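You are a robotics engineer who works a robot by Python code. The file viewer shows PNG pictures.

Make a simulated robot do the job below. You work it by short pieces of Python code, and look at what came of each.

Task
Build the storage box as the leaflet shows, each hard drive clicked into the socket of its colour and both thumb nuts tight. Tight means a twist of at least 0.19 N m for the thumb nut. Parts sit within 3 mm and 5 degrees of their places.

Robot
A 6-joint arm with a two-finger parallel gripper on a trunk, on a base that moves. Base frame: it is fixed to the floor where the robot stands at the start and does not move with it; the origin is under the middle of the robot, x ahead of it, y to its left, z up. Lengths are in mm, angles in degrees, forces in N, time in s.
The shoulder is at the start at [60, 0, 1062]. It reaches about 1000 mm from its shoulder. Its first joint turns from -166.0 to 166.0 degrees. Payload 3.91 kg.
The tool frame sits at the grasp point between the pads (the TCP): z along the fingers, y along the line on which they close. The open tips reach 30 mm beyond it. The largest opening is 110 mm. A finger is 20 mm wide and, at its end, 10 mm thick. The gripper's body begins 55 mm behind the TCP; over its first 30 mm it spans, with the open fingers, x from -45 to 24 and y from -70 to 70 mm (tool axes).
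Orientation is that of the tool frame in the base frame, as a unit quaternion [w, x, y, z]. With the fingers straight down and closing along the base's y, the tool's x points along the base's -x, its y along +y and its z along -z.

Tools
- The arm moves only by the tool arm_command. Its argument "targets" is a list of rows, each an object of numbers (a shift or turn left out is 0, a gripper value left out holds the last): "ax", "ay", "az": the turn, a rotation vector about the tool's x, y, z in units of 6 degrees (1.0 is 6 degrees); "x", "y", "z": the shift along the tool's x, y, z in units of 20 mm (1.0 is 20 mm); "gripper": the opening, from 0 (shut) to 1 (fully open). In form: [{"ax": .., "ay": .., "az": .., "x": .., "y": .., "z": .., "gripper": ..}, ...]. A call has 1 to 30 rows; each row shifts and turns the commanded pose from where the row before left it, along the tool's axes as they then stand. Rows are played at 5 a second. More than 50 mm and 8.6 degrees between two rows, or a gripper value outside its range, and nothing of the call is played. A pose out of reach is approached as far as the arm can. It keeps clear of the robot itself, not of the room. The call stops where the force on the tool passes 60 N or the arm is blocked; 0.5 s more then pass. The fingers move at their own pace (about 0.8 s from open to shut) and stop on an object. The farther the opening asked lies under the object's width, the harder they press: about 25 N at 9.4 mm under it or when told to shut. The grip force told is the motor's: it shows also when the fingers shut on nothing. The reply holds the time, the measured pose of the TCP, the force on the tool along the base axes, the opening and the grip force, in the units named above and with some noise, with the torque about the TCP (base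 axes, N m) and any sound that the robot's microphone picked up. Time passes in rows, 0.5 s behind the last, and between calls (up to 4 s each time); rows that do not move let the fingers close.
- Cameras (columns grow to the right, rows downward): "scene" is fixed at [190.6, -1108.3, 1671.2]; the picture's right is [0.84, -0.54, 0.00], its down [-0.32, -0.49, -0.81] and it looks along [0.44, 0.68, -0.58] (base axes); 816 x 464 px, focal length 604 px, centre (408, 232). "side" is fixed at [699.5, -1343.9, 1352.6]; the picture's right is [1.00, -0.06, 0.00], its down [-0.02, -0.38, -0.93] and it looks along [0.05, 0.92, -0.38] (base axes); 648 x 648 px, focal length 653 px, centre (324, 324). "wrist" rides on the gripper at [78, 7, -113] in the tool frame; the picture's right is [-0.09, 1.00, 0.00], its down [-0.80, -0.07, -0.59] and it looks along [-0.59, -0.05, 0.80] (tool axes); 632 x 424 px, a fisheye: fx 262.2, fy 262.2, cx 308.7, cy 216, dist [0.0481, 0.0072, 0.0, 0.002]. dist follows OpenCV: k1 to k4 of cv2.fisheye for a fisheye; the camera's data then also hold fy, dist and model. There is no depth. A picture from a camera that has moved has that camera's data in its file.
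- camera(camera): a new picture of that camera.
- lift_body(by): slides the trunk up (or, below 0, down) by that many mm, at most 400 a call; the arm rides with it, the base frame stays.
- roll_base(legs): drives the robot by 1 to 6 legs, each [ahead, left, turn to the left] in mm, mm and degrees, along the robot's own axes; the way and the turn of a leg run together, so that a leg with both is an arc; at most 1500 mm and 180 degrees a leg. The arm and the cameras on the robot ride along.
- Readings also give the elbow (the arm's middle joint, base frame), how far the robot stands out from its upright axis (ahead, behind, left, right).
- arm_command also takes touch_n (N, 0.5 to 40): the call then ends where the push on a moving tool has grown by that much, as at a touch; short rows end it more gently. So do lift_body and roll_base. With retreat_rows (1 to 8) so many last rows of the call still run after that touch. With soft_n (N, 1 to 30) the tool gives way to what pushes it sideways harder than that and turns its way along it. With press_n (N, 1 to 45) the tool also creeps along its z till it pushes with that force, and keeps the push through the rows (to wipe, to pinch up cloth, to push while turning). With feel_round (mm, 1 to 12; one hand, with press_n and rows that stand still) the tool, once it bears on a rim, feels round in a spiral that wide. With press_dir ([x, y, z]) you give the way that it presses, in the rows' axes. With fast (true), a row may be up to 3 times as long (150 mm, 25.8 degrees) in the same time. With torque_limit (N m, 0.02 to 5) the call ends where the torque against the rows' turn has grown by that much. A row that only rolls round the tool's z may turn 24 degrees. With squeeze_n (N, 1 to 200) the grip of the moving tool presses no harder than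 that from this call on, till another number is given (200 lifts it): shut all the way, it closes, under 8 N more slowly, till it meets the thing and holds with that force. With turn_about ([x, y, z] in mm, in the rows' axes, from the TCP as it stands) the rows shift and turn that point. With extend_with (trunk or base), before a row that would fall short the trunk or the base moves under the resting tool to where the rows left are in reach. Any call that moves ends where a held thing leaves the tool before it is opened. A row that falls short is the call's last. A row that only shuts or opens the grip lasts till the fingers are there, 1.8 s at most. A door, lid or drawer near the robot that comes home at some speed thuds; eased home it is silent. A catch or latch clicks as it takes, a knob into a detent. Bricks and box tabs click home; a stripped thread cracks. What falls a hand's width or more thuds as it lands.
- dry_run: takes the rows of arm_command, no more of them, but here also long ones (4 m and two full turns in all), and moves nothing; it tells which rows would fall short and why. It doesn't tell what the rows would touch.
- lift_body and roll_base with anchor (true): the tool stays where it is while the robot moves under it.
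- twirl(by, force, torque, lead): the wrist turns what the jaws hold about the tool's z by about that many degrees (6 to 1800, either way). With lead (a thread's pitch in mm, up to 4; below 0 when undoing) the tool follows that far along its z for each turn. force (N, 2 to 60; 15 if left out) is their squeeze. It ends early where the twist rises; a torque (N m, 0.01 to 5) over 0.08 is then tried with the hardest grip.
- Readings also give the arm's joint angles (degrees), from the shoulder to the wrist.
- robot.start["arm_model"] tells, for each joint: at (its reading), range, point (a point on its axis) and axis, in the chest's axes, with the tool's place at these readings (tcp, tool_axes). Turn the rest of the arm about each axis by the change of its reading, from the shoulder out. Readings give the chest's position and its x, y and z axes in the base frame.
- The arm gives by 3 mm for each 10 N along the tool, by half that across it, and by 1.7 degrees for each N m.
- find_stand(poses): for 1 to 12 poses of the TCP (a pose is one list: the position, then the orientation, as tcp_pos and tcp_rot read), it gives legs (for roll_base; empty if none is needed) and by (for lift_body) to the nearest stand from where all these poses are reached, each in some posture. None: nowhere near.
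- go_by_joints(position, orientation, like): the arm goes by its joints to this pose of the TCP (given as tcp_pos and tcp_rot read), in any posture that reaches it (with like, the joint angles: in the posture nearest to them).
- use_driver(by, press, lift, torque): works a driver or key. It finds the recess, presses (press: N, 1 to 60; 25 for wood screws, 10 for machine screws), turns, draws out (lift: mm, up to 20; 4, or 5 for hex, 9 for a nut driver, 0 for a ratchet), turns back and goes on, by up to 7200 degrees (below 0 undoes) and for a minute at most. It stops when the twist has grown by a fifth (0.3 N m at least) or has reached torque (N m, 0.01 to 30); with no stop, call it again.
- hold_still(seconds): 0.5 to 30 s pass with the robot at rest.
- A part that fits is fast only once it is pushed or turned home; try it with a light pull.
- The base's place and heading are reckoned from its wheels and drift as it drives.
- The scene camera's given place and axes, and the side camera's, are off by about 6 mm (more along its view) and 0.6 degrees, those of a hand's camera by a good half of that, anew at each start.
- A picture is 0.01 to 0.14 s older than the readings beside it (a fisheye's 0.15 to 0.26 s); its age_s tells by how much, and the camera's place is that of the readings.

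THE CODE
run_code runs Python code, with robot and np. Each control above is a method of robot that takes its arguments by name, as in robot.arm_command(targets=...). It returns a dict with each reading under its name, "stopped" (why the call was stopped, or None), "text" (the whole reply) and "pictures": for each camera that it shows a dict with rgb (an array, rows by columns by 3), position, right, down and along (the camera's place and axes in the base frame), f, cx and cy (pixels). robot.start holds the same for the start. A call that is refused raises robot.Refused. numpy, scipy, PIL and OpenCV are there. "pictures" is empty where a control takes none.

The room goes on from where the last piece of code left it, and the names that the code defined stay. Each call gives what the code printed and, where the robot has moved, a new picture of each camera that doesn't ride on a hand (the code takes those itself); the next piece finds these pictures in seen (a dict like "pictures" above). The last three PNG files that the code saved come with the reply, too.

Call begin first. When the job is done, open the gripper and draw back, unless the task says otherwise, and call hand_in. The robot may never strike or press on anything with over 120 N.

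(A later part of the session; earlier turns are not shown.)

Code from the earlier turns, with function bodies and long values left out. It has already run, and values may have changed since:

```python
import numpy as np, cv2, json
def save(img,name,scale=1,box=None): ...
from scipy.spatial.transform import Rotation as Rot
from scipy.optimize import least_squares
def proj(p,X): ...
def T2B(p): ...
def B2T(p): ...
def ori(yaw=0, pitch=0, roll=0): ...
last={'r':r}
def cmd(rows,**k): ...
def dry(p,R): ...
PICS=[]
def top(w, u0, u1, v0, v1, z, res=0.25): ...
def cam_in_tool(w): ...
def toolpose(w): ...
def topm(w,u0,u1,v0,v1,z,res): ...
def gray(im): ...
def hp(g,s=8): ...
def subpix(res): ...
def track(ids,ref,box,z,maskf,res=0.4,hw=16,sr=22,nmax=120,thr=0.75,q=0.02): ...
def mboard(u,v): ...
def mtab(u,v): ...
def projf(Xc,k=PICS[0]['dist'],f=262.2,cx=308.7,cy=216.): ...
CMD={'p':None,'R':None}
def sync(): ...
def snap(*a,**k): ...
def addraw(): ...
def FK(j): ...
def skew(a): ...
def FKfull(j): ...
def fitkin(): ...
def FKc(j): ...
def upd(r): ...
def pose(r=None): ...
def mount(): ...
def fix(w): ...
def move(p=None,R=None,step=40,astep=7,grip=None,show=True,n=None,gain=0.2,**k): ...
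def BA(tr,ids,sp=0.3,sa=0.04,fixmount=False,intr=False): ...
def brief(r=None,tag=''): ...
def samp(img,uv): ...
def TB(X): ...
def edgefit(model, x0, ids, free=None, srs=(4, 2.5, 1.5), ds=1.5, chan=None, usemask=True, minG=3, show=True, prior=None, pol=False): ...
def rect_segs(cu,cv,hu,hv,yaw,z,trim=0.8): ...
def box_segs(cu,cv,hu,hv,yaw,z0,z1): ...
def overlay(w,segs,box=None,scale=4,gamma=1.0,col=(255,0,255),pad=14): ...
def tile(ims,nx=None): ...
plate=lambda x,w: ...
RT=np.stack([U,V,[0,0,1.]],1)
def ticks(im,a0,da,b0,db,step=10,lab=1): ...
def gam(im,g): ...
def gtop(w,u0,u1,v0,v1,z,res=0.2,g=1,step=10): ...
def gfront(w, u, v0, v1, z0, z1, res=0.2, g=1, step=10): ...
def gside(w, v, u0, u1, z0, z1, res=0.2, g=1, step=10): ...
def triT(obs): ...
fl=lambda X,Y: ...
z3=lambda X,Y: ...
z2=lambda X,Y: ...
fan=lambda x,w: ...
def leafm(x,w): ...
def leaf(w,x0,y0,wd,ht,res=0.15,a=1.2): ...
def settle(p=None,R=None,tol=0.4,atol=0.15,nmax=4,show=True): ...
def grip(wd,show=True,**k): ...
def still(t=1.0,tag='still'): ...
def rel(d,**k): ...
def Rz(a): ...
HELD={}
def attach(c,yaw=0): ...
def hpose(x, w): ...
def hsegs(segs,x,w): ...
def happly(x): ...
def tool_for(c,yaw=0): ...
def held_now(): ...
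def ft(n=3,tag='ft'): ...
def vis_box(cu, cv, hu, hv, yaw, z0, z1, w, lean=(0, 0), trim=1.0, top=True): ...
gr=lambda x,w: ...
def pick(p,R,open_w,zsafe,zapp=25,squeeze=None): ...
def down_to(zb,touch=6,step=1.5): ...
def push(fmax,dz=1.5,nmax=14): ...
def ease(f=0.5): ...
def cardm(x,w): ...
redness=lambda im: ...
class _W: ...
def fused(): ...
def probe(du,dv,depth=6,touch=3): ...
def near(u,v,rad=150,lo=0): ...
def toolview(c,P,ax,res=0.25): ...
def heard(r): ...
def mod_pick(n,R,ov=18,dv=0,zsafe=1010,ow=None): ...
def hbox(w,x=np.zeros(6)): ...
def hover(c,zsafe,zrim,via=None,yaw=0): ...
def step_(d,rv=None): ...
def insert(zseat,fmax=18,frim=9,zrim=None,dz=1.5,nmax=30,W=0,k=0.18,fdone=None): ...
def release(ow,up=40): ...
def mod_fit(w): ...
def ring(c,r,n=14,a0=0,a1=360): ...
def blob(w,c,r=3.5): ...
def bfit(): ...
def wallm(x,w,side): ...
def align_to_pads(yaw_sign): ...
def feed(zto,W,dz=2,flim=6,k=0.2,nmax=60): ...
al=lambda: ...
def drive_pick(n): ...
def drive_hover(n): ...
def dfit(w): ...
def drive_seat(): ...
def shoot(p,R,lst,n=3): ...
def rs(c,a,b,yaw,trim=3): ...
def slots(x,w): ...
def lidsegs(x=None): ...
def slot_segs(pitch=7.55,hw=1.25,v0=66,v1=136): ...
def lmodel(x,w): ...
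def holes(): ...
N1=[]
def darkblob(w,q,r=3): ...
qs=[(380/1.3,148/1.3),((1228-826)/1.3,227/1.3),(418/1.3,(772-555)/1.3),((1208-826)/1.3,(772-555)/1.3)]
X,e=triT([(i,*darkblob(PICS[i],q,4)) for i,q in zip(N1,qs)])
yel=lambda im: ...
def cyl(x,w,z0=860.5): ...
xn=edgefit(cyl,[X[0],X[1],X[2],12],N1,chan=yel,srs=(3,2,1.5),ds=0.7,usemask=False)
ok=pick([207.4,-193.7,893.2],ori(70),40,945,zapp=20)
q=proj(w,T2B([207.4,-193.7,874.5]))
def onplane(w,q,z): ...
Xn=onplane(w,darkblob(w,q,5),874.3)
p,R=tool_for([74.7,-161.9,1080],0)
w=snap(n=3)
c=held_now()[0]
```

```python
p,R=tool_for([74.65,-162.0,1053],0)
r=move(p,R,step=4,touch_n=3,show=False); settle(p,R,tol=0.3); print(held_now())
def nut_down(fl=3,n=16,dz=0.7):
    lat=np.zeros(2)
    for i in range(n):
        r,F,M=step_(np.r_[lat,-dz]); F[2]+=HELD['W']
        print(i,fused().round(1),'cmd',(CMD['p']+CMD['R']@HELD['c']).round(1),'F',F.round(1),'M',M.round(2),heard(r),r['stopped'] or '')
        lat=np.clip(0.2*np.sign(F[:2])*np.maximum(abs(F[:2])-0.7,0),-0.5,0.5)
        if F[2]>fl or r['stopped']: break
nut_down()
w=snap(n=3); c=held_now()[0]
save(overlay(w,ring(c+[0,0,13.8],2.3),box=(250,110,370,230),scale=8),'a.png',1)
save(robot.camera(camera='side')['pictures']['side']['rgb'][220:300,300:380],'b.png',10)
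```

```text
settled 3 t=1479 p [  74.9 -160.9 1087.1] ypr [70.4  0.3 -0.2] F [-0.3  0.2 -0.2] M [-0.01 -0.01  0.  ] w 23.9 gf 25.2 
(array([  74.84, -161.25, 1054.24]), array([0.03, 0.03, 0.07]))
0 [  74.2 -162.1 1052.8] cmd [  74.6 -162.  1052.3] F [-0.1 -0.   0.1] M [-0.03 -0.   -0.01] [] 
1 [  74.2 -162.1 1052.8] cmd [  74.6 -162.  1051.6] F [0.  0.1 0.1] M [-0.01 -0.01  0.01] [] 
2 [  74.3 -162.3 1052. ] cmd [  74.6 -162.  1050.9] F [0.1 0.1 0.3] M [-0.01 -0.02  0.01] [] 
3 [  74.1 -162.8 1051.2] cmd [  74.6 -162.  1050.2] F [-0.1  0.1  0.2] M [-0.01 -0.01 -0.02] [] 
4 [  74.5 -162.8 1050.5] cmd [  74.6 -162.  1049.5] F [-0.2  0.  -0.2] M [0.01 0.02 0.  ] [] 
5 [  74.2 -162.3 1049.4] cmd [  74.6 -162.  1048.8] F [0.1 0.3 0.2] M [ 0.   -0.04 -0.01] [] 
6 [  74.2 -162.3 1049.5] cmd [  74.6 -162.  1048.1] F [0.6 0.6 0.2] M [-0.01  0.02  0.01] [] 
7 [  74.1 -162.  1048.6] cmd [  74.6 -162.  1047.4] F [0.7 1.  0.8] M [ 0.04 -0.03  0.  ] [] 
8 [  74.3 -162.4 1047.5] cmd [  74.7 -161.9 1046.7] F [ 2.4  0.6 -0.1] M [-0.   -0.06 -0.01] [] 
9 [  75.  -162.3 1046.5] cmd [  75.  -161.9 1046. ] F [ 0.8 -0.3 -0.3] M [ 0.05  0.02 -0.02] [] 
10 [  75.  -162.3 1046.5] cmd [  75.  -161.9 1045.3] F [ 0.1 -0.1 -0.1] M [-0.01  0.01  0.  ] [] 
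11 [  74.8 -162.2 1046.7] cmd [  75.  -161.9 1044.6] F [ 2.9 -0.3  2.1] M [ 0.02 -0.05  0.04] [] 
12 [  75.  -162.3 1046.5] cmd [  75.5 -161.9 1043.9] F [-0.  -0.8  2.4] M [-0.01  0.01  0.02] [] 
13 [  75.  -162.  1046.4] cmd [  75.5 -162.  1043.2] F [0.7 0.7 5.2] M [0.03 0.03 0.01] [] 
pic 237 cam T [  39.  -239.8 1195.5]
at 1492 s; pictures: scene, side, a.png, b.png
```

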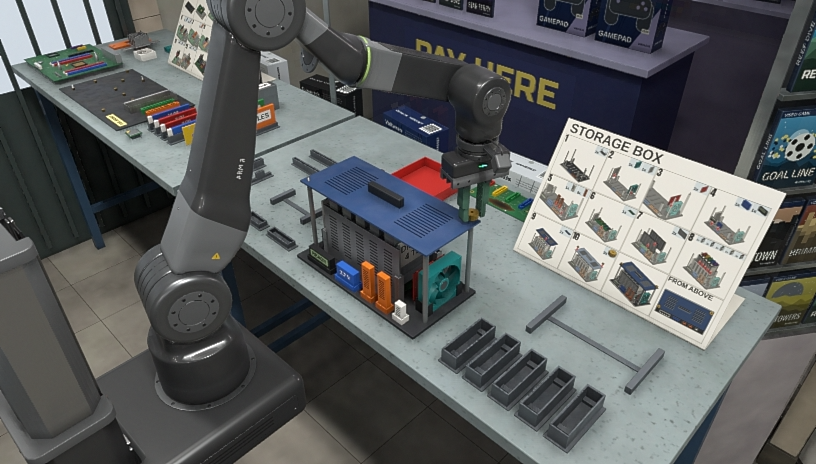

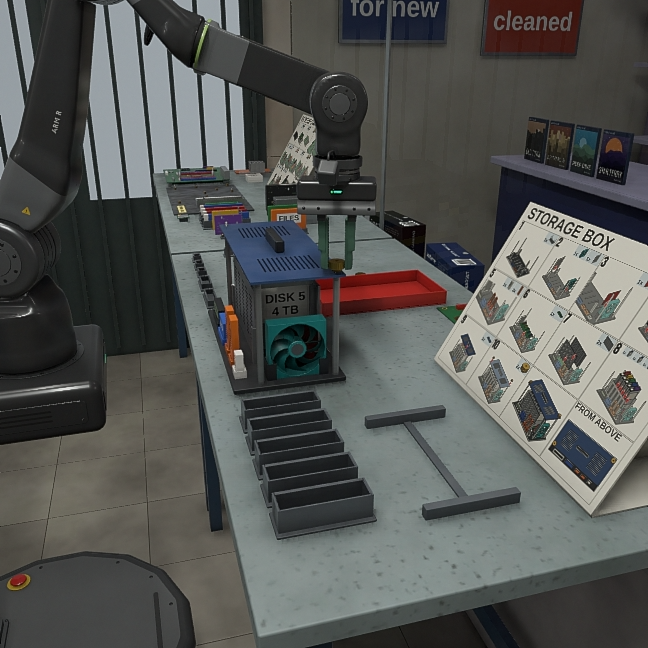

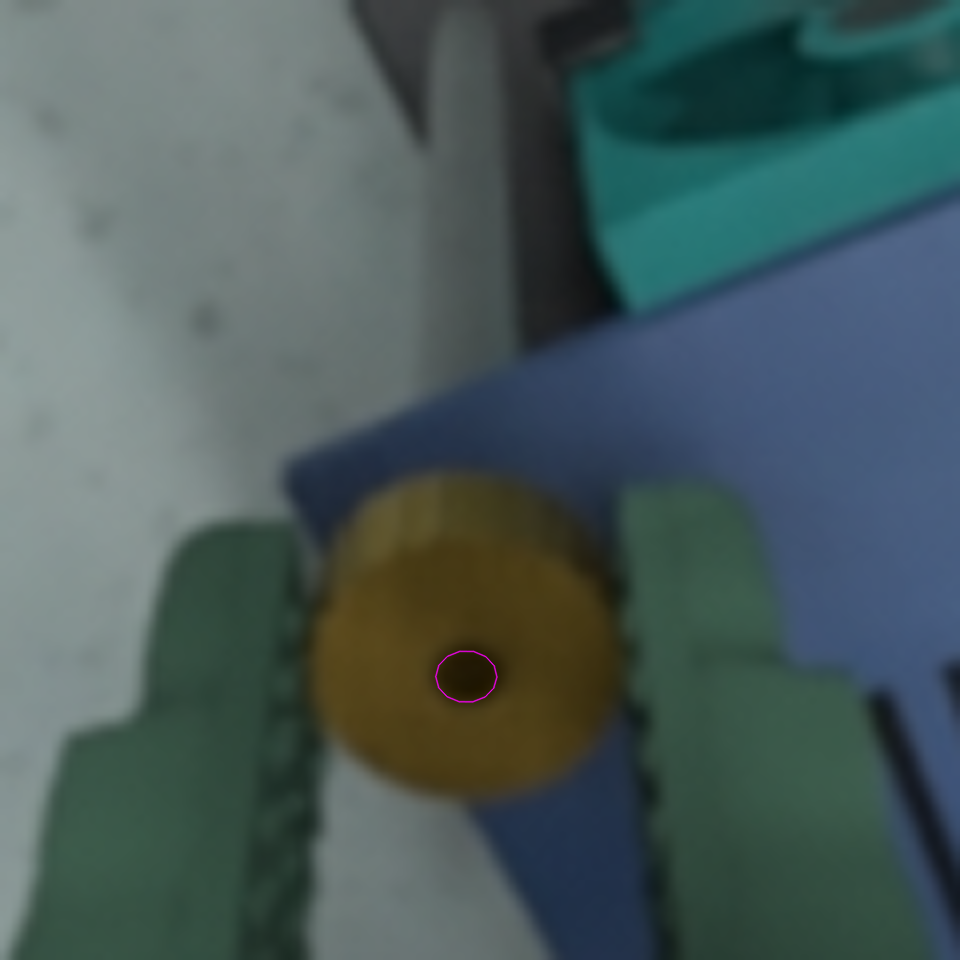

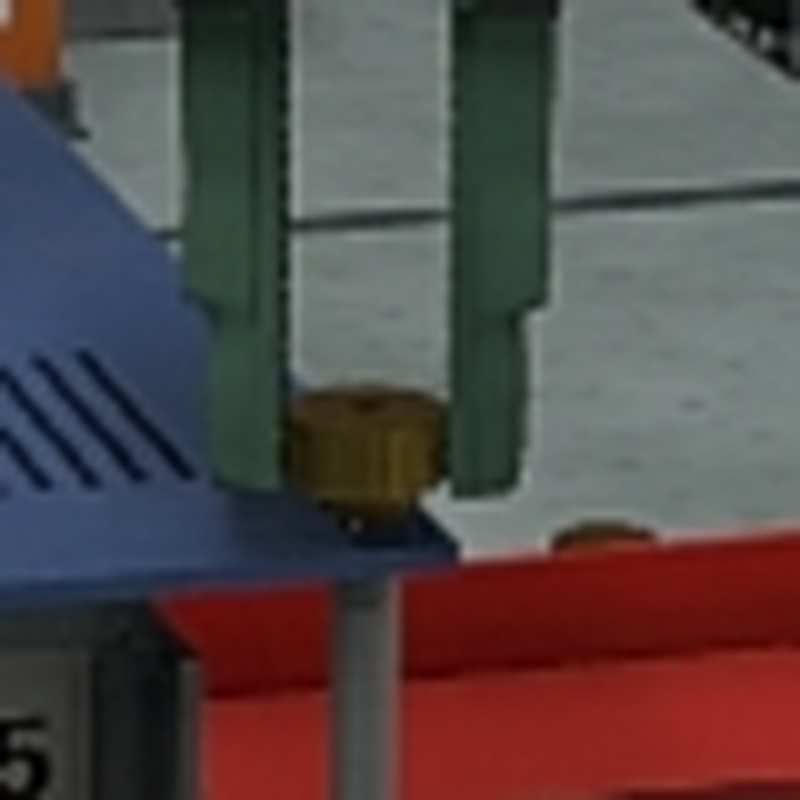

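```python
def roll(deg,per=12,**k):
    n=int(np.ceil(abs(deg)/per)); rows=[dict(az=deg/n/6.)]*n+[{},{},{}]
    r=cmd(rows,**k); CMD['R']=CMD['R']@Rot.from_rotvec([0,0,np.radians(deg)]).as_matrix()
    if r['stopped']: sync()
    F=np.array(r.get('mean force',r['wrist_force']))@RT; M=np.array(r['torque'])@RT
    print('roll',deg,fused().round(1),'F',F.round(1),'M',M.round(2),'j7',r['joint angles'][-1],heard(r),r['stopped'] or '')
    return r
for i in range(5):
    r=roll(44,torque_limit=0.15)
    if r['stopped']: break
print(r['text'])
w=snap(n=3); c=held_now()[0]
save(overlay(w,ring(c+[0,0,13.8],2.3),box=(250,110,370,230),scale=8),'a.png',1)
```

```text
roll 44 [  74.9 -162.1 1046.2] F [-0.1 -0.9  4.9] M [ 0.02 -0.04  0.04] j7 -39.5 [] 
roll 44 [  75.  -161.9 1046.4] F [ 2.6 -0.7  4.6] M [-0.05 -0.09  0.02] j7 4.5 [] 
roll 44 [  75.1 -161.8 1046.5] F [-0.8 -0.9  2.3] M [-0.03  0.01  0.01] j7 48.4 [] 
roll 44 [  74.8 -161.3 1045.7] F [-1.  -0.7  2.1] M [ 0.    0.   -0.02] j7 92.7 [] 
roll 44 [  75.6 -161.6 1045.6] F [-0.8 -1.   4.7] M [-0.04  0.03  0.02] j7 136.8 [] 
clock: 1499.8
tcp_pos: [776.2, -416.8, 1078.4]
tcp_rot: [0.0, 0.932, 0.363, 0.004]
wrist_force: [0.7, -1.0, 3.4]
mean force: [-0.57, -1.15, 4.74]
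torque: [-0.05, 0.02, 0.02]
grip_width: 23.9
gripper_force: 24.5
joint angles: [14.1, 30.7, 0.0, 79.8, 0.1, 69.0, 136.8]
elbow: [453.9, -345.4, 1455.5]
joints allow a turn about the tool's z of: [30.0, -300.0]
trunk travel left (down, up): [-477.0, 63.0]
robot x, y, heading: [217.7, -358.6, 13.5]
stands out: [624.0, 280.0, 280.0, 280.0]
chest position: [219.5, -360.5, 1063.1]
chest axes: [[0.9722, 0.2342, -0.0007], [-0.2342, 0.9722, 0.0005], [0.0008, -0.0003, 1.0]]
pic 238 cam T [ 151.  -125.1 1196.3]
at 1500 s; pictures: scene, side, a.png
```

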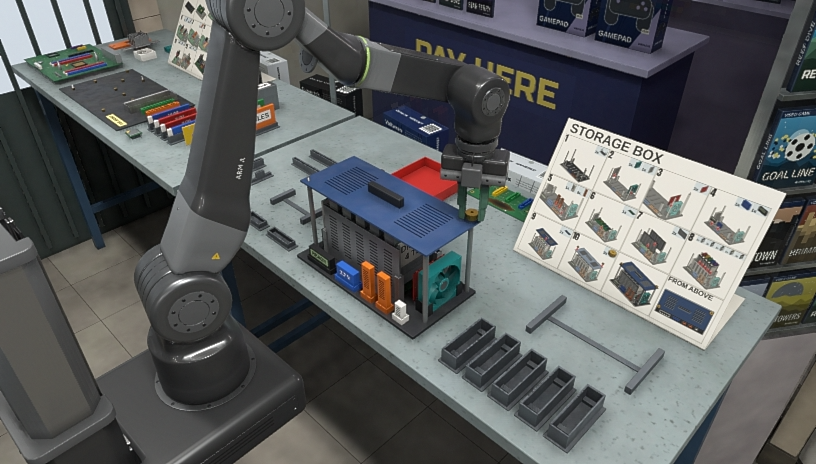

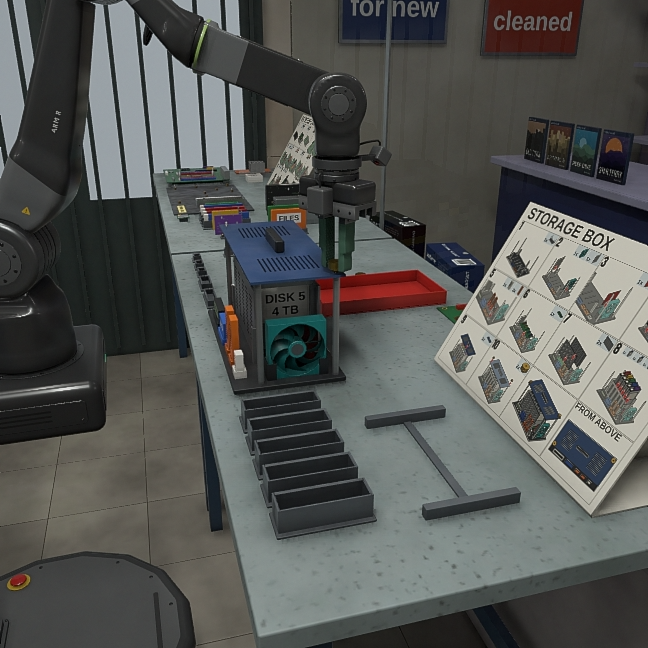

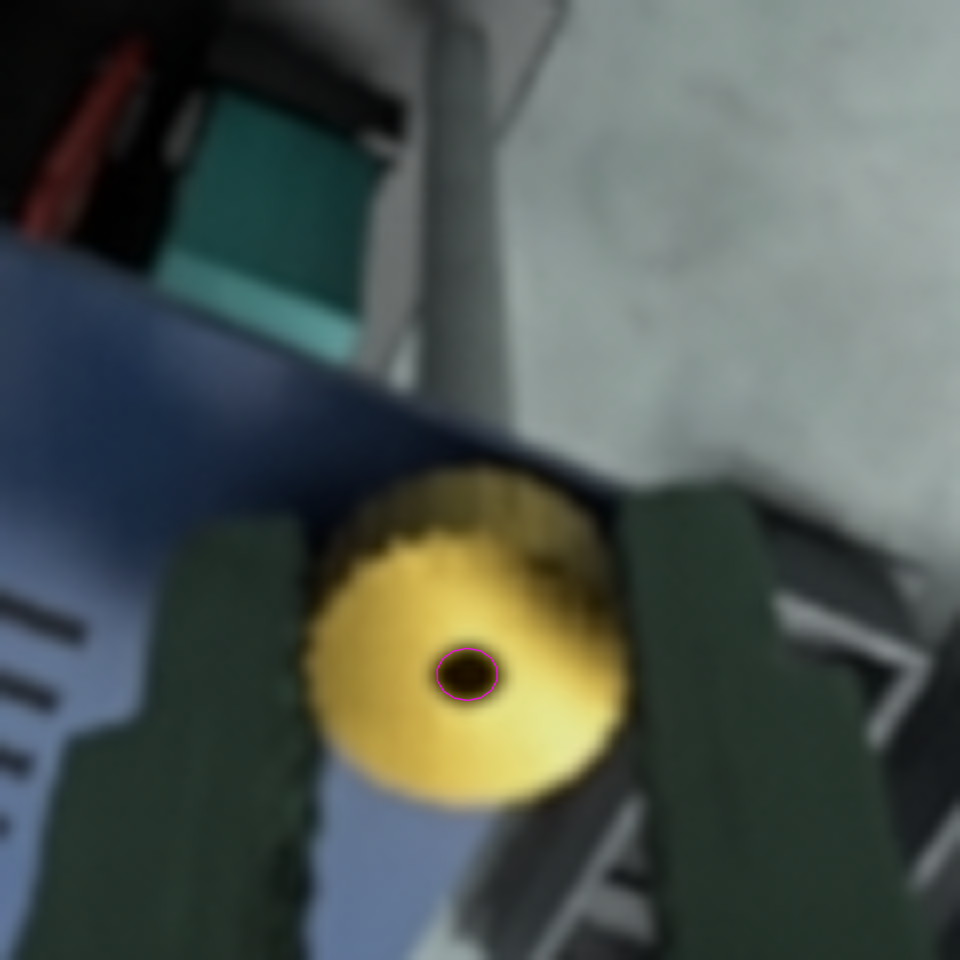

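```python
def pulltest(fl=2.5,n=7,dz=0.9):
    z0=fused()[2]
    for i in range(n):
        r,F,M=step_(np.array([0,0,dz])); F[2]+=HELD['W']
        print(i,fused().round(1),'cmd',(CMD['p']+CMD['R']@HELD['c']).round(1),'F',F.round(1),'M',M.round(2),heard(r),r['stopped'] or '')
        if F[2]<-fl: return True
        if fused()[2]>z0+1.6: return False
    return None
print(pulltest())
```

```text
0 [  75.6 -161.6 1045.6] cmd [  76.1 -161.2 1044.1] F [-0.6 -0.9  2.5] M [-0.01  0.02  0.02] [] 
1 [  75.6 -161.6 1045.6] cmd [  76.1 -161.2 1045. ] F [-1.4 -0.5 -0.2] M [-0.06  0.02 -0.03] [] 
2 [  75.6 -161.6 1045.6] cmd [  76.1 -161.2 1045.9] F [-1.8 -0.7 -3.2] M [-0.05 -0.02 -0.04] [] 
True
at 1503 s; pictures: scene, side
```

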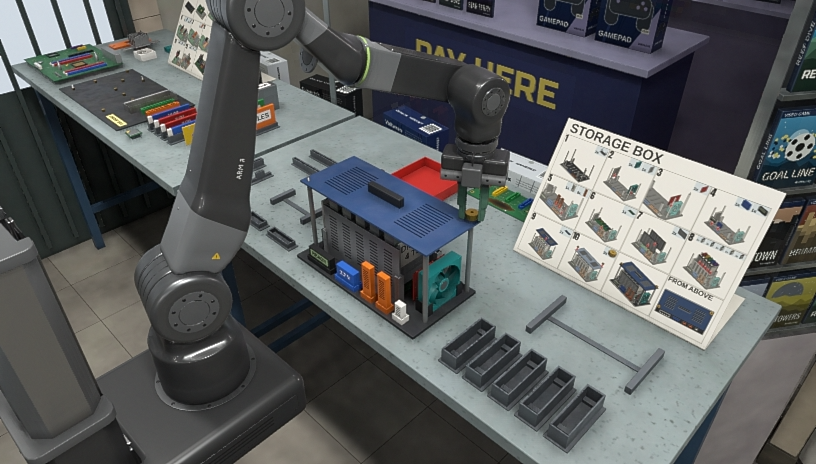

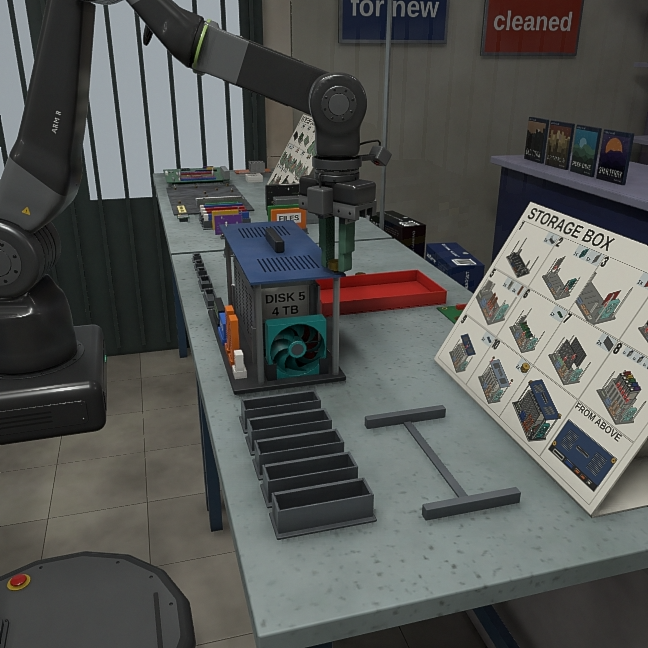

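```python
step_(np.array([0,0,-0.9])); grip(34); sync()
move([75.0,-162.0,1078.6],ori(-60),show=False); move([75.0,-162.0,1078.6],ori(30),show=False)
settle([75.0,-162.0,1078.6],ori(30),tol=0.3)
w=snap(n=3); q=proj(w,T2B([75,-162,1059.4])); print(q,darkblob(w,q,5),onplane(w,darkblob(w,q,5),1059.4))
r=upd(robot.twirl(by=720,force=15,lead=0.8,torque=0.25)); sync(); print(r['text']); print(pose()[0])
w=snap(n=3); save(overlay(w,[],box=(250,110,370,230),scale=8),'a.png',1)
save(robot.camera(camera='side')['pictures']['side']['rgb'][220:300,300:380],'b.png',10)
```

```text
grip t=1505 p [  75.1 -161.3 1078.9] ypr [-149.5   -0.5    0.2] F [-0.6 -0.2 -0.4] M [ 0.02 -0.    0.04] w 34.3 gf 0.0 
settled 3 t=1513 p [  75.  -162.6 1078.4] ypr [29.9  0.1  0. ] F [-0.4  0.1  0.5] M [-0.02  0.02 -0.03] w 34.3 gf 0.0 
pic 239 cam T [  -2.6 -198.8 1195.4]
[308.82 195.04] (np.float64(308.440350877193), np.float64(194.880350877193)) [  74.99 -162.26 1059.4 ]
clock: 1552.1
tcp_pos: [776.2, -415.2, 1077.4]
tcp_rot: [-0.004, 0.933, 0.359, 0.001]
wrist_force: [-0.2, 0.4, 0.5]
mean force: [-0.23, 0.0, -0.3]
torque: [-0.01, 0.01, -0.02]
grip_width: 37.7
gripper_force: 0.1
joint angles: [14.2, 31.0, 0.0, 79.4, 0.4, 69.6, 137.2]
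elbow: [455.2, -349.1, 1457.3]
trunk travel left (down, up): [-477.0, 63.0]
robot x, y, heading: [217.7, -358.6, 13.5]
stands out: [626.0, 280.0, 280.0, 280.0]
chest position: [219.9, -360.4, 1063.1]
chest axes: [[0.9722, 0.2342, -0.0011], [-0.2342, 0.9722, 0.0005], [0.0012, -0.0002, 1.0]]
fingers rolled: 720.0
strokes: 5
[  75.12 -161.55 1077.79]
pic 240 cam T [ 152.7 -126.6 1195.2]
at 1553 s; pictures: scene, side, a.png, b.png
```

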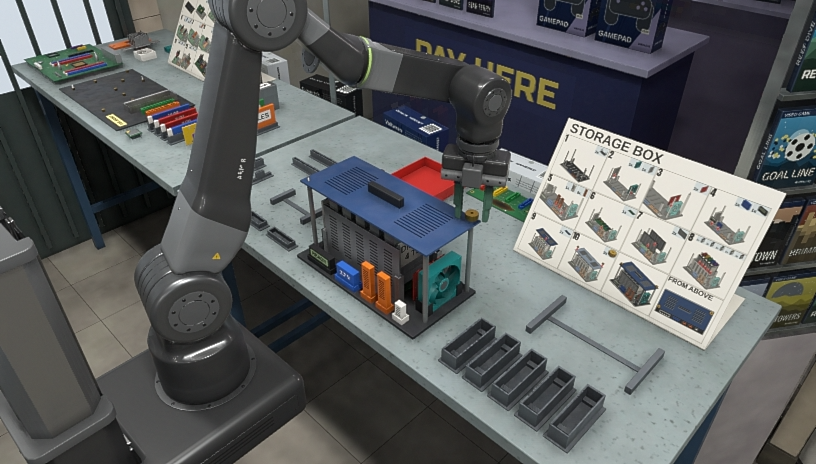

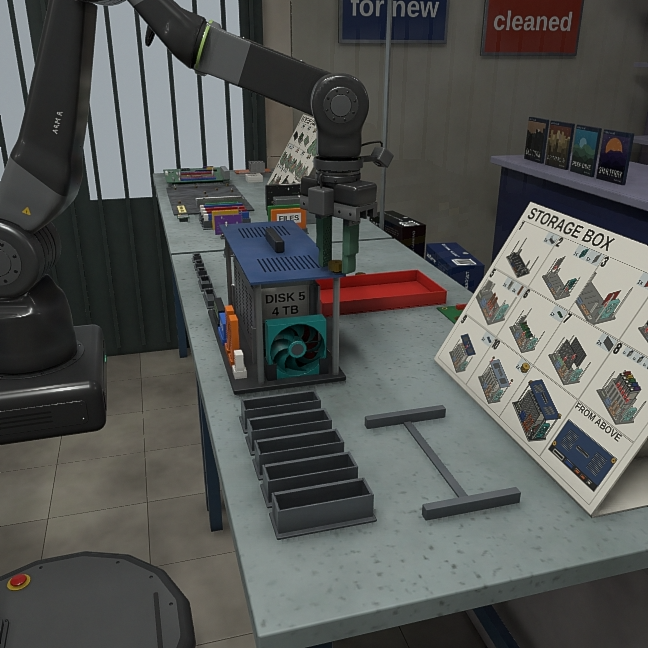

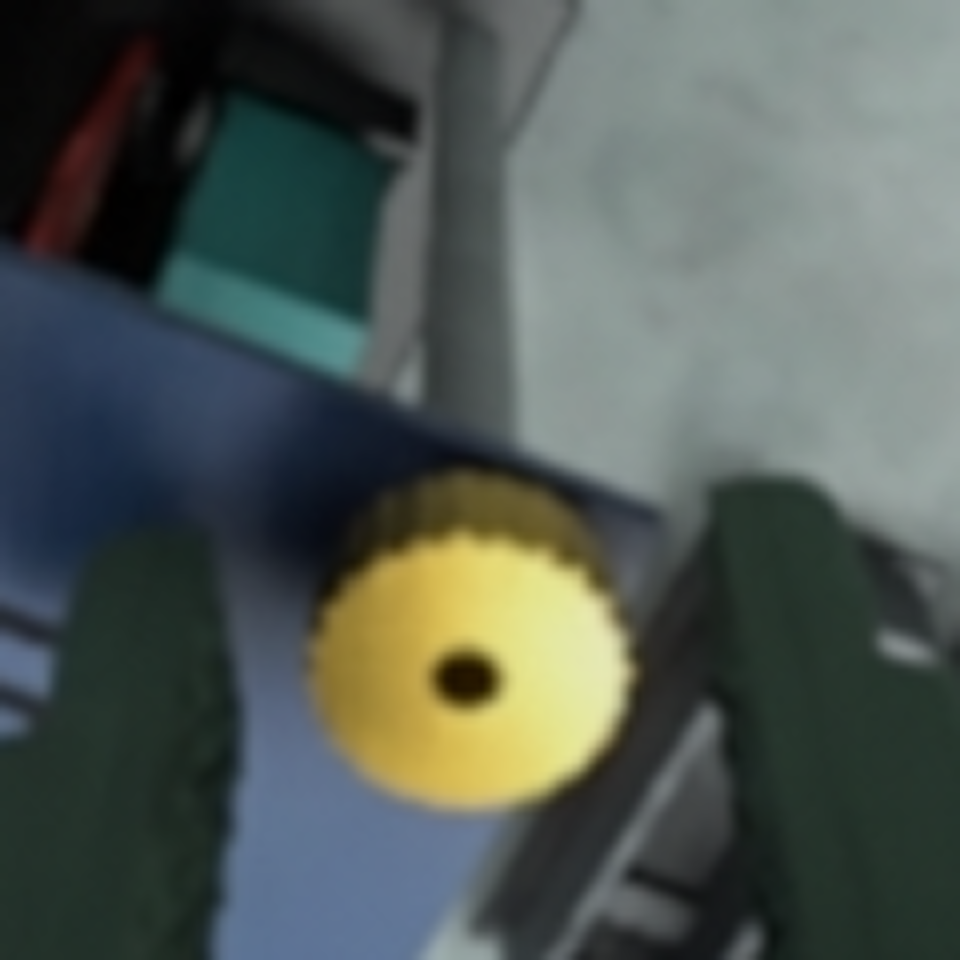

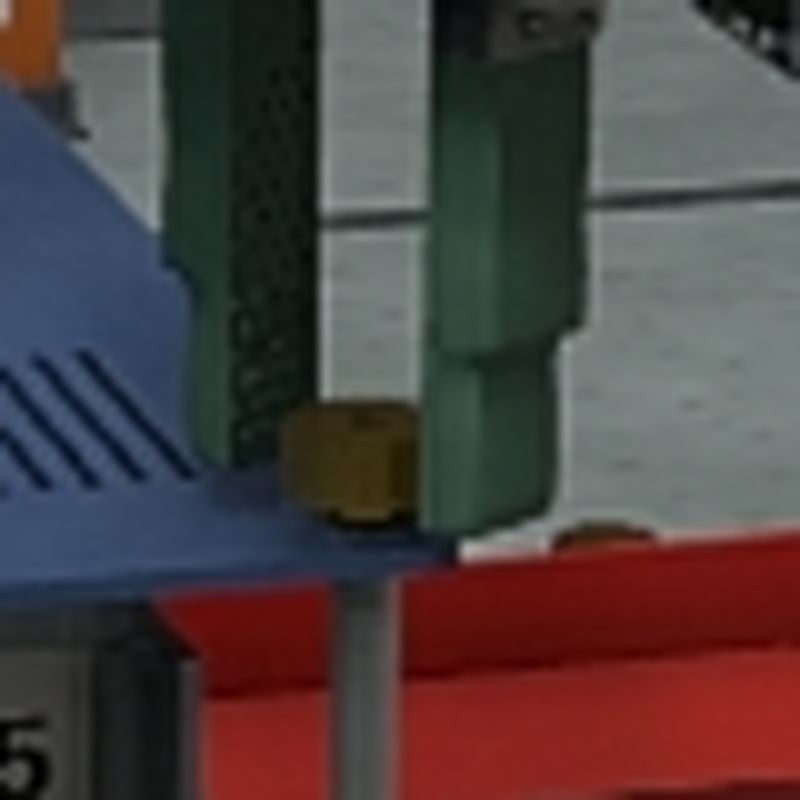

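```python
r=upd(robot.twirl(by=1440,force=15,lead=0.8,torque=0.25)); sync(); print(r['text']); print(pose()[0])
w=snap(n=3); save(overlay(w,[],box=(250,110,370,230),scale=8),'a.png',1)
save(robot.camera(camera='side')['pictures']['side']['rgb'][220:300,300:380],'b.png',10)
```

```text
clock: 1597.4
tcp_pos: [776.2, -416.0, 1076.2]
tcp_rot: [-0.002, 0.888, 0.46, -0.001]
wrist_force: [0.2, 1.0, -0.4]
mean force: [0.13, 0.59, -0.08]
torque: [0.03, -0.02, 0.01]
grip_width: 37.8
gripper_force: 0.2
joint angles: [14.2, 31.2, 0.0, 79.4, 0.2, 69.7, 124.5]
elbow: [456.6, -349.0, 1455.5]
trunk travel left (down, up): [-477.0, 63.0]
robot x, y, heading: [217.7, -358.6, 13.5]
stands out: [618.0, 280.0, 280.0, 280.0]
chest position: [219.9, -360.5, 1063.1]
chest axes: [[0.9722, 0.2342, -0.0011], [-0.2342, 0.9722, 0.0005], [0.0012, -0.0002, 1.0]]
fingers rolled: 510.0
strokes: 5
stopped: it turns too hard, or the strokes slip, at about 0.20 N m
[  74.74 -162.19 1076.25]
pic 241 cam T [ 143.2 -110.8 1193.3]
at 1598 s; pictures: scene, side, a.png, b.png
```

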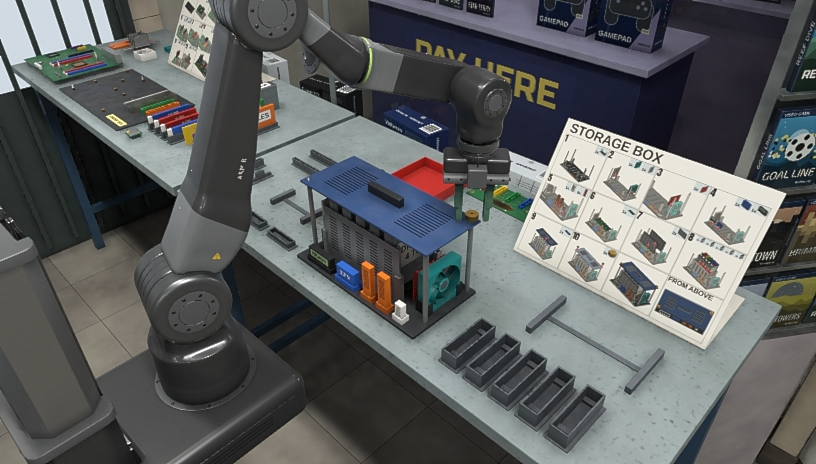

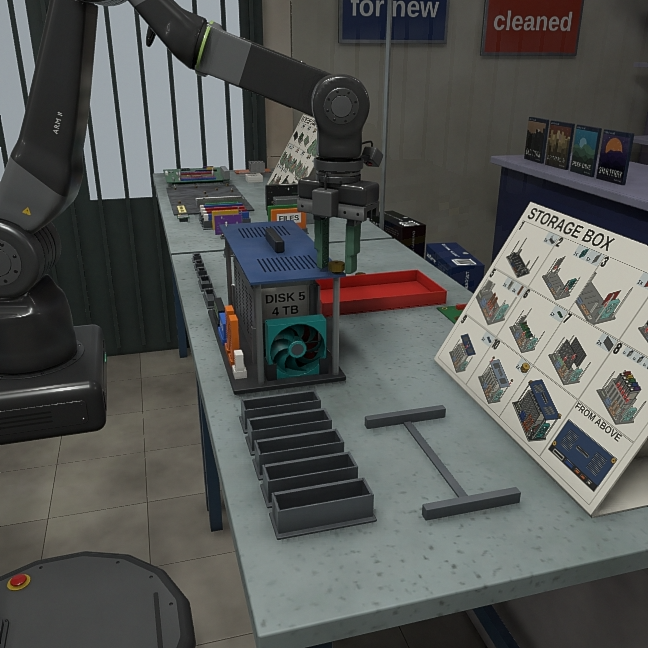

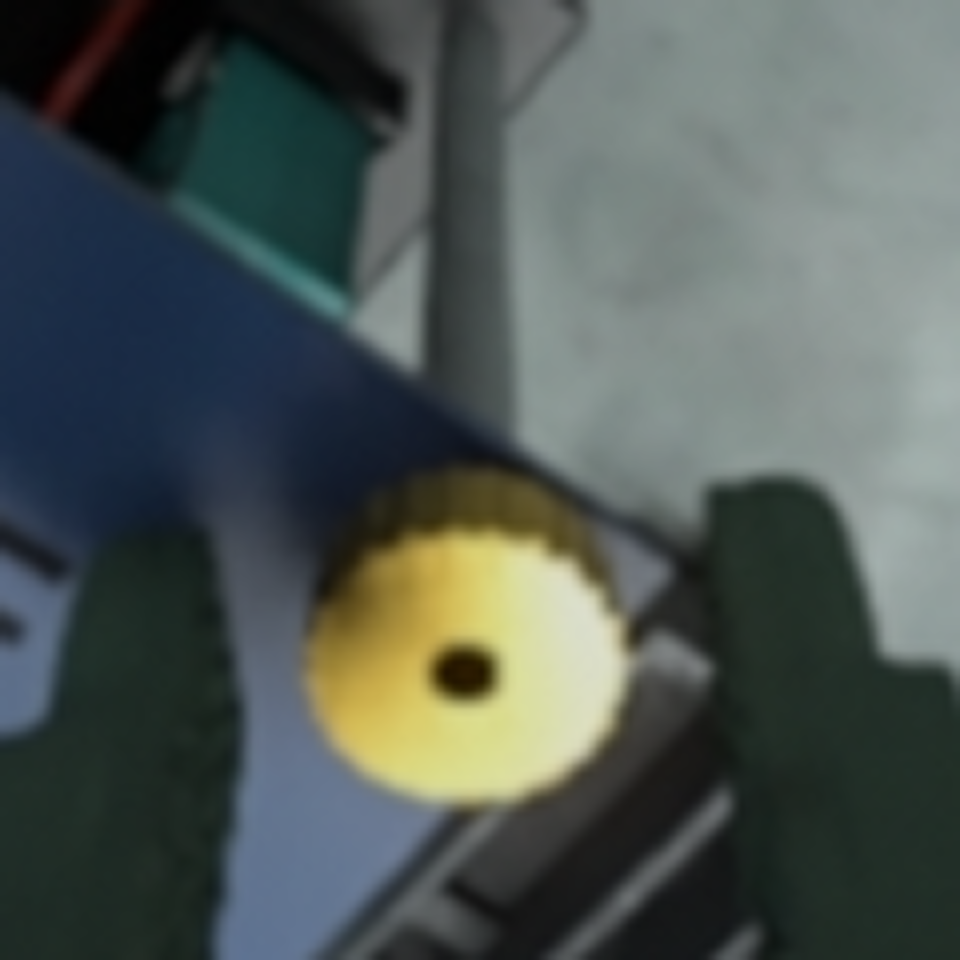

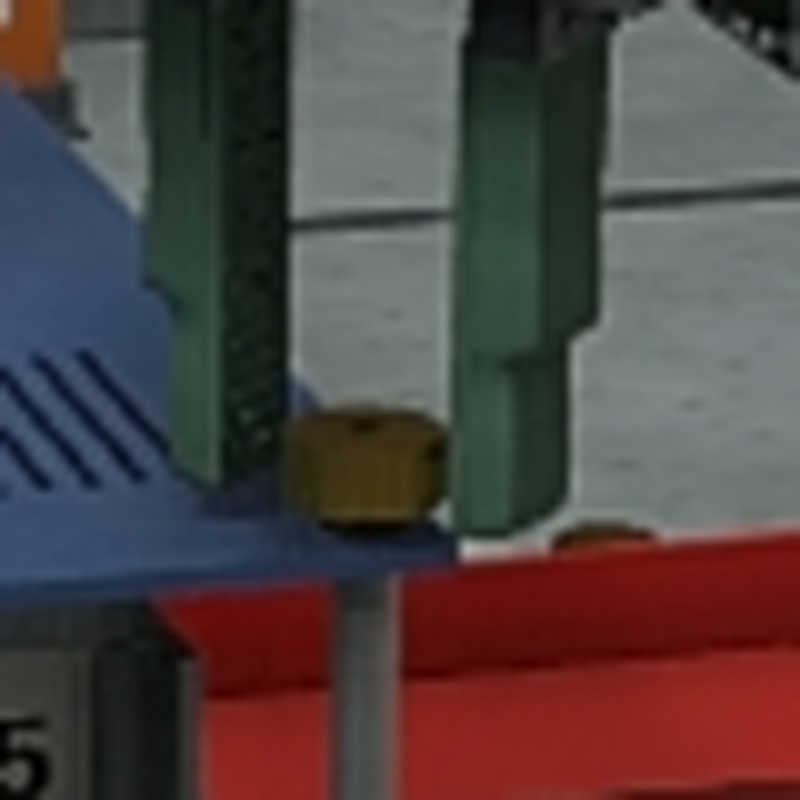

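```python
z=1075.0
move([75.0,-162.0,1076],ori(-60),show=False); move([75.0,-162.0,1076],ori(30),show=False)
settle([75.0,-162.0,z],ori(30),tol=0.3)
def mz(n=8):
    v=[];f=[]
    for i in range(n):
        r=cmd([{}]); v.append(np.array(r['torque'])@RT); f.append(np.array(r['wrist_force'])@RT)
    return np.mean(v,0),np.mean(f,0),np.std(v,0)
wA=snap(n=3)
M0,F0,sd=mz(10); print('free',M0.round(3),F0.round(2),sd.round(3))
grip(0,squeeze_n=200); M,F,sd=mz(6); print('gripped',M.round(3),F.round(2))
tot=0
for i in range(12):
    r=cmd([dict(az=2/6.),{},{}]); CMD['R']=CMD['R']@Rot.from_rotvec([0,0,np.radians(2)]).as_matrix(); tot+=2
    M,F,sd=mz(4); print(tot,'Mz %.3f'%(M[2]-M0[2]),M.round(2),F.round(1),last['r']['joint angles'][-1],last['r']['grip_width'],last['r']['gripper_force'],heard(r))
    if M[2]-M0[2]>0.27: break
w=snap(n=3); save(overlay(w,[],box=(250,110,370,230),scale=8),'a.png',1)
```

```text
settled 3 t=1606 p [  74.5 -163.1 1075.1] ypr [30.1 -0.1  0.3] F [-0.8  0.1 -0.2] M [0.02 0.01 0.01] w 37.8 gf 0.1 
pic 242 cam T [  -2.3 -199.9 1192.4]
free [0.   0.01 0.01] [-0.   -0.19 -0.03] [0.01 0.02 0.02]
grip t=1611 p [  75.2 -162.1 1074.2] ypr [30.2 -0.1  0. ] F [-1.3  0.7  0. ] M [0. 0. 0.] w 24.1 gf 24.9 
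gripped [-0.01  0.    0.01] [-1.98  1.56 -0.02]
2 Mz 0.040 [-0.02 -0.05  0.06] [0.9 2.  0.1] -41.2 24.1 25.1 []
4 Mz 0.048 [ 0.   -0.04  0.06] [ 1.6  2.  -0. ] -39.3 24.1 25.2 []
6 Mz 0.042 [-0.04 -0.04  0.06] [1.5 1.9 0.2] -37.1 24.1 25.1 []
8 Mz 0.045 [ 0.02 -0.02  0.06] [-0.1  1.7  0.3] -35.2 24.1 24.8 []
10 Mz 0.038 [ 0.01 -0.03  0.05] [ 0.3  1.  -0.2] -33.3 24.1 25.1 []
12 Mz 0.070 [0.01 0.03 0.08] [-2.3  2.   0.4] -31.4 23.7 24.5 []
14 Mz 0.030 [-0.04  0.03  0.04] [-1.7 -0.1  0.2] -28.9 23.7 25.3 []
16 Mz 0.053 [-0.02  0.01  0.07] [-0.7 -0.3  0.2] -27.0 23.7 25.0 []
18 Mz 0.048 [ 0.01 -0.02  0.06] [-0.5  1.3  0.2] -25.2 23.6 24.6 []
20 Mz 0.038 [-0.02  0.01  0.05] [-1.  -0.1  0.1] -23.2 23.9 24.9 []
22 Mz 0.002 [ 0.01 -0.01  0.02] [0.4 2.3 0.1] -21.0 23.8 24.5 []
24 Mz 0.017 [-0.04 -0.    0.03] [-2.7 -0.2  0.1] -18.8 23.7 24.8 []
pic 243 cam T [ -11.3 -163.4 1191.5]
at 1636 s; pictures: scene, side, a.png
```

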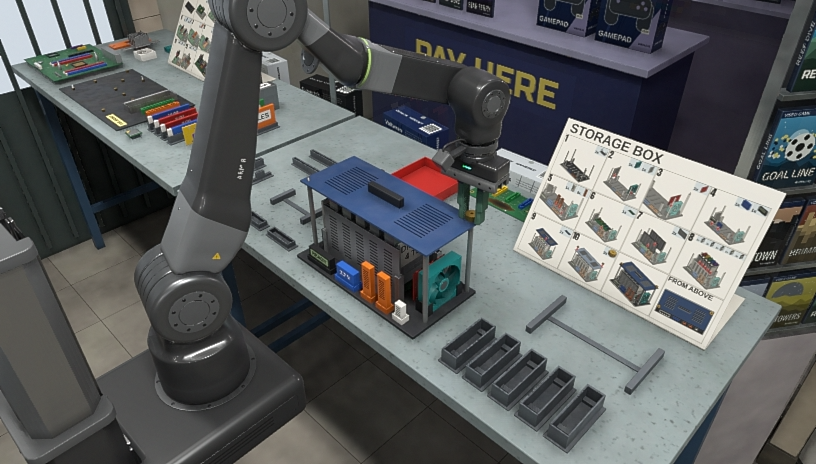

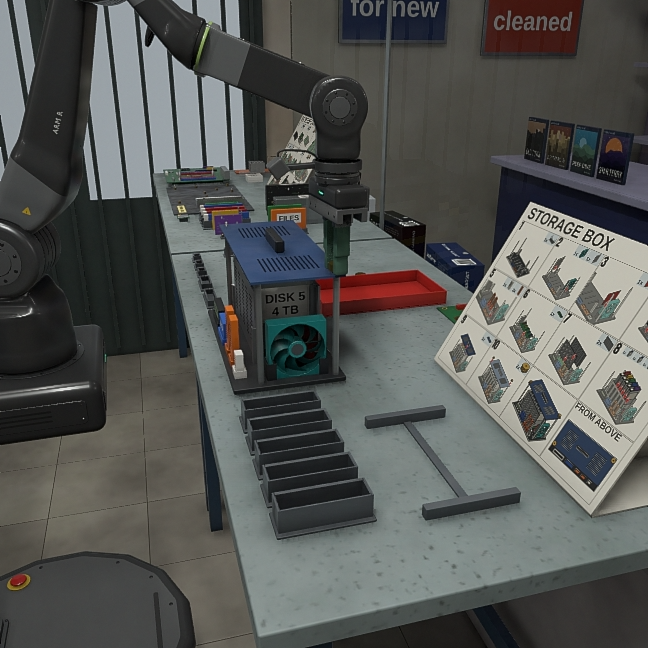

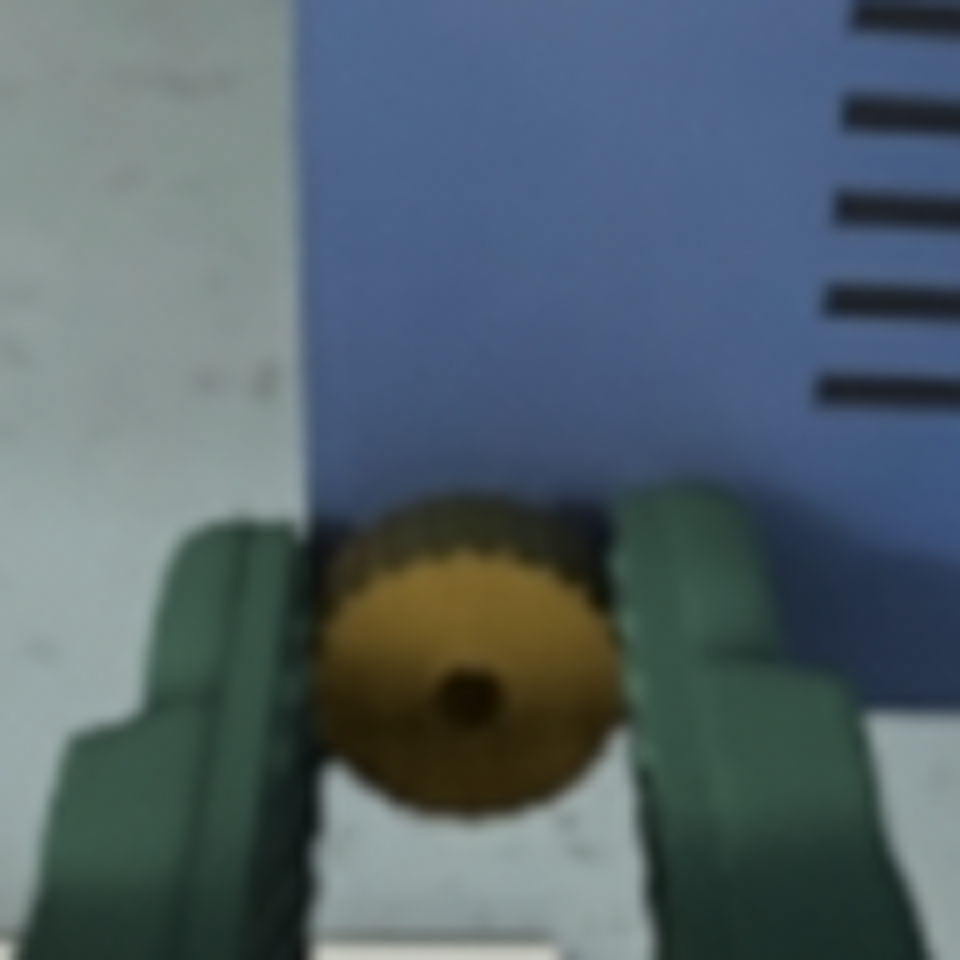

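```python
def twist(lim,deg=40,per=4):
    j0=last['r']['joint angles'][-1]; n=int(deg/per)
    r=cmd([dict(az=per/6.)]*n,torque_limit=lim); sync()
    print('lim',lim,'rolled %.1f'%(r['joint angles'][-1]-j0),'M',(np.array(r['torque'])@RT).round(2),'F',(np.array(r['wrist_force'])@RT).round(1),'w',r['grip_width'],heard(r),r['stopped'])
    return r
for lim in (0.15,0.2,0.25):
    r=twist(lim)
    if not r['stopped']: break
print(r['text'])
w=snap(n=3); save(overlay(w,[],box=(250,110,370,230),scale=8),'a.png',1)
```

```text
lim 0.15 rolled 1.8 M [-0.01 -0.07  0.03] F [-0.3  1.5  0.7] w 23.7 [] stopped in row 2: the torque grew by the amount asked; the commanded pose is now the measured one
lim 0.2 rolled 33.6 M [-0.03 -0.03 -0.1 ] F [-1.7 -0.1  0.7] w 23.7 [] stopped in row 10: the torque grew by the amount asked; the commanded pose is now the measured one
lim 0.25 rolled 3.5 M [-0.04  0.02 -0.11] F [-2.6 -0.8 -0.4] w 23.7 [] stopped in row 3: the torque grew by the amount asked; the commanded pose is now the measured one
clock: 1641.7
tcp_pos: [774.3, -416.8, 1074.9]
tcp_rot: [-0.005, 0.18, 0.984, -0.001]
wrist_force: [-2.4, -1.3, -0.4]
torque: [-0.04, 0.01, -0.11]
grip_width: 23.7
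gripper_force: 24.8
joint angles: [14.0, 31.4, 0.0, 79.5, 0.0, 69.6, 20.2]
elbow: [458.8, -345.4, 1454.3]
joints allow a turn about the tool's z of: [150.0, -190.0]
trunk travel left (down, up): [-477.0, 63.0]
robot x, y, heading: [217.7, -358.6, 13.5]
stands out: [593.0, 280.0, 280.0, 280.0]
chest position: [219.6, -360.0, 1062.1]
chest axes: [[0.9722, 0.2342, -0.0009], [-0.2342, 0.9722, 0.0006], [0.001, -0.0003, 1.0]]
stopped in row 3: the torque grew by the amount asked; the commanded pose is now the measured one
pic 244 cam T [   8.8 -109.3 1192.1]
at 1642 s; pictures: scene, side, a.png
```

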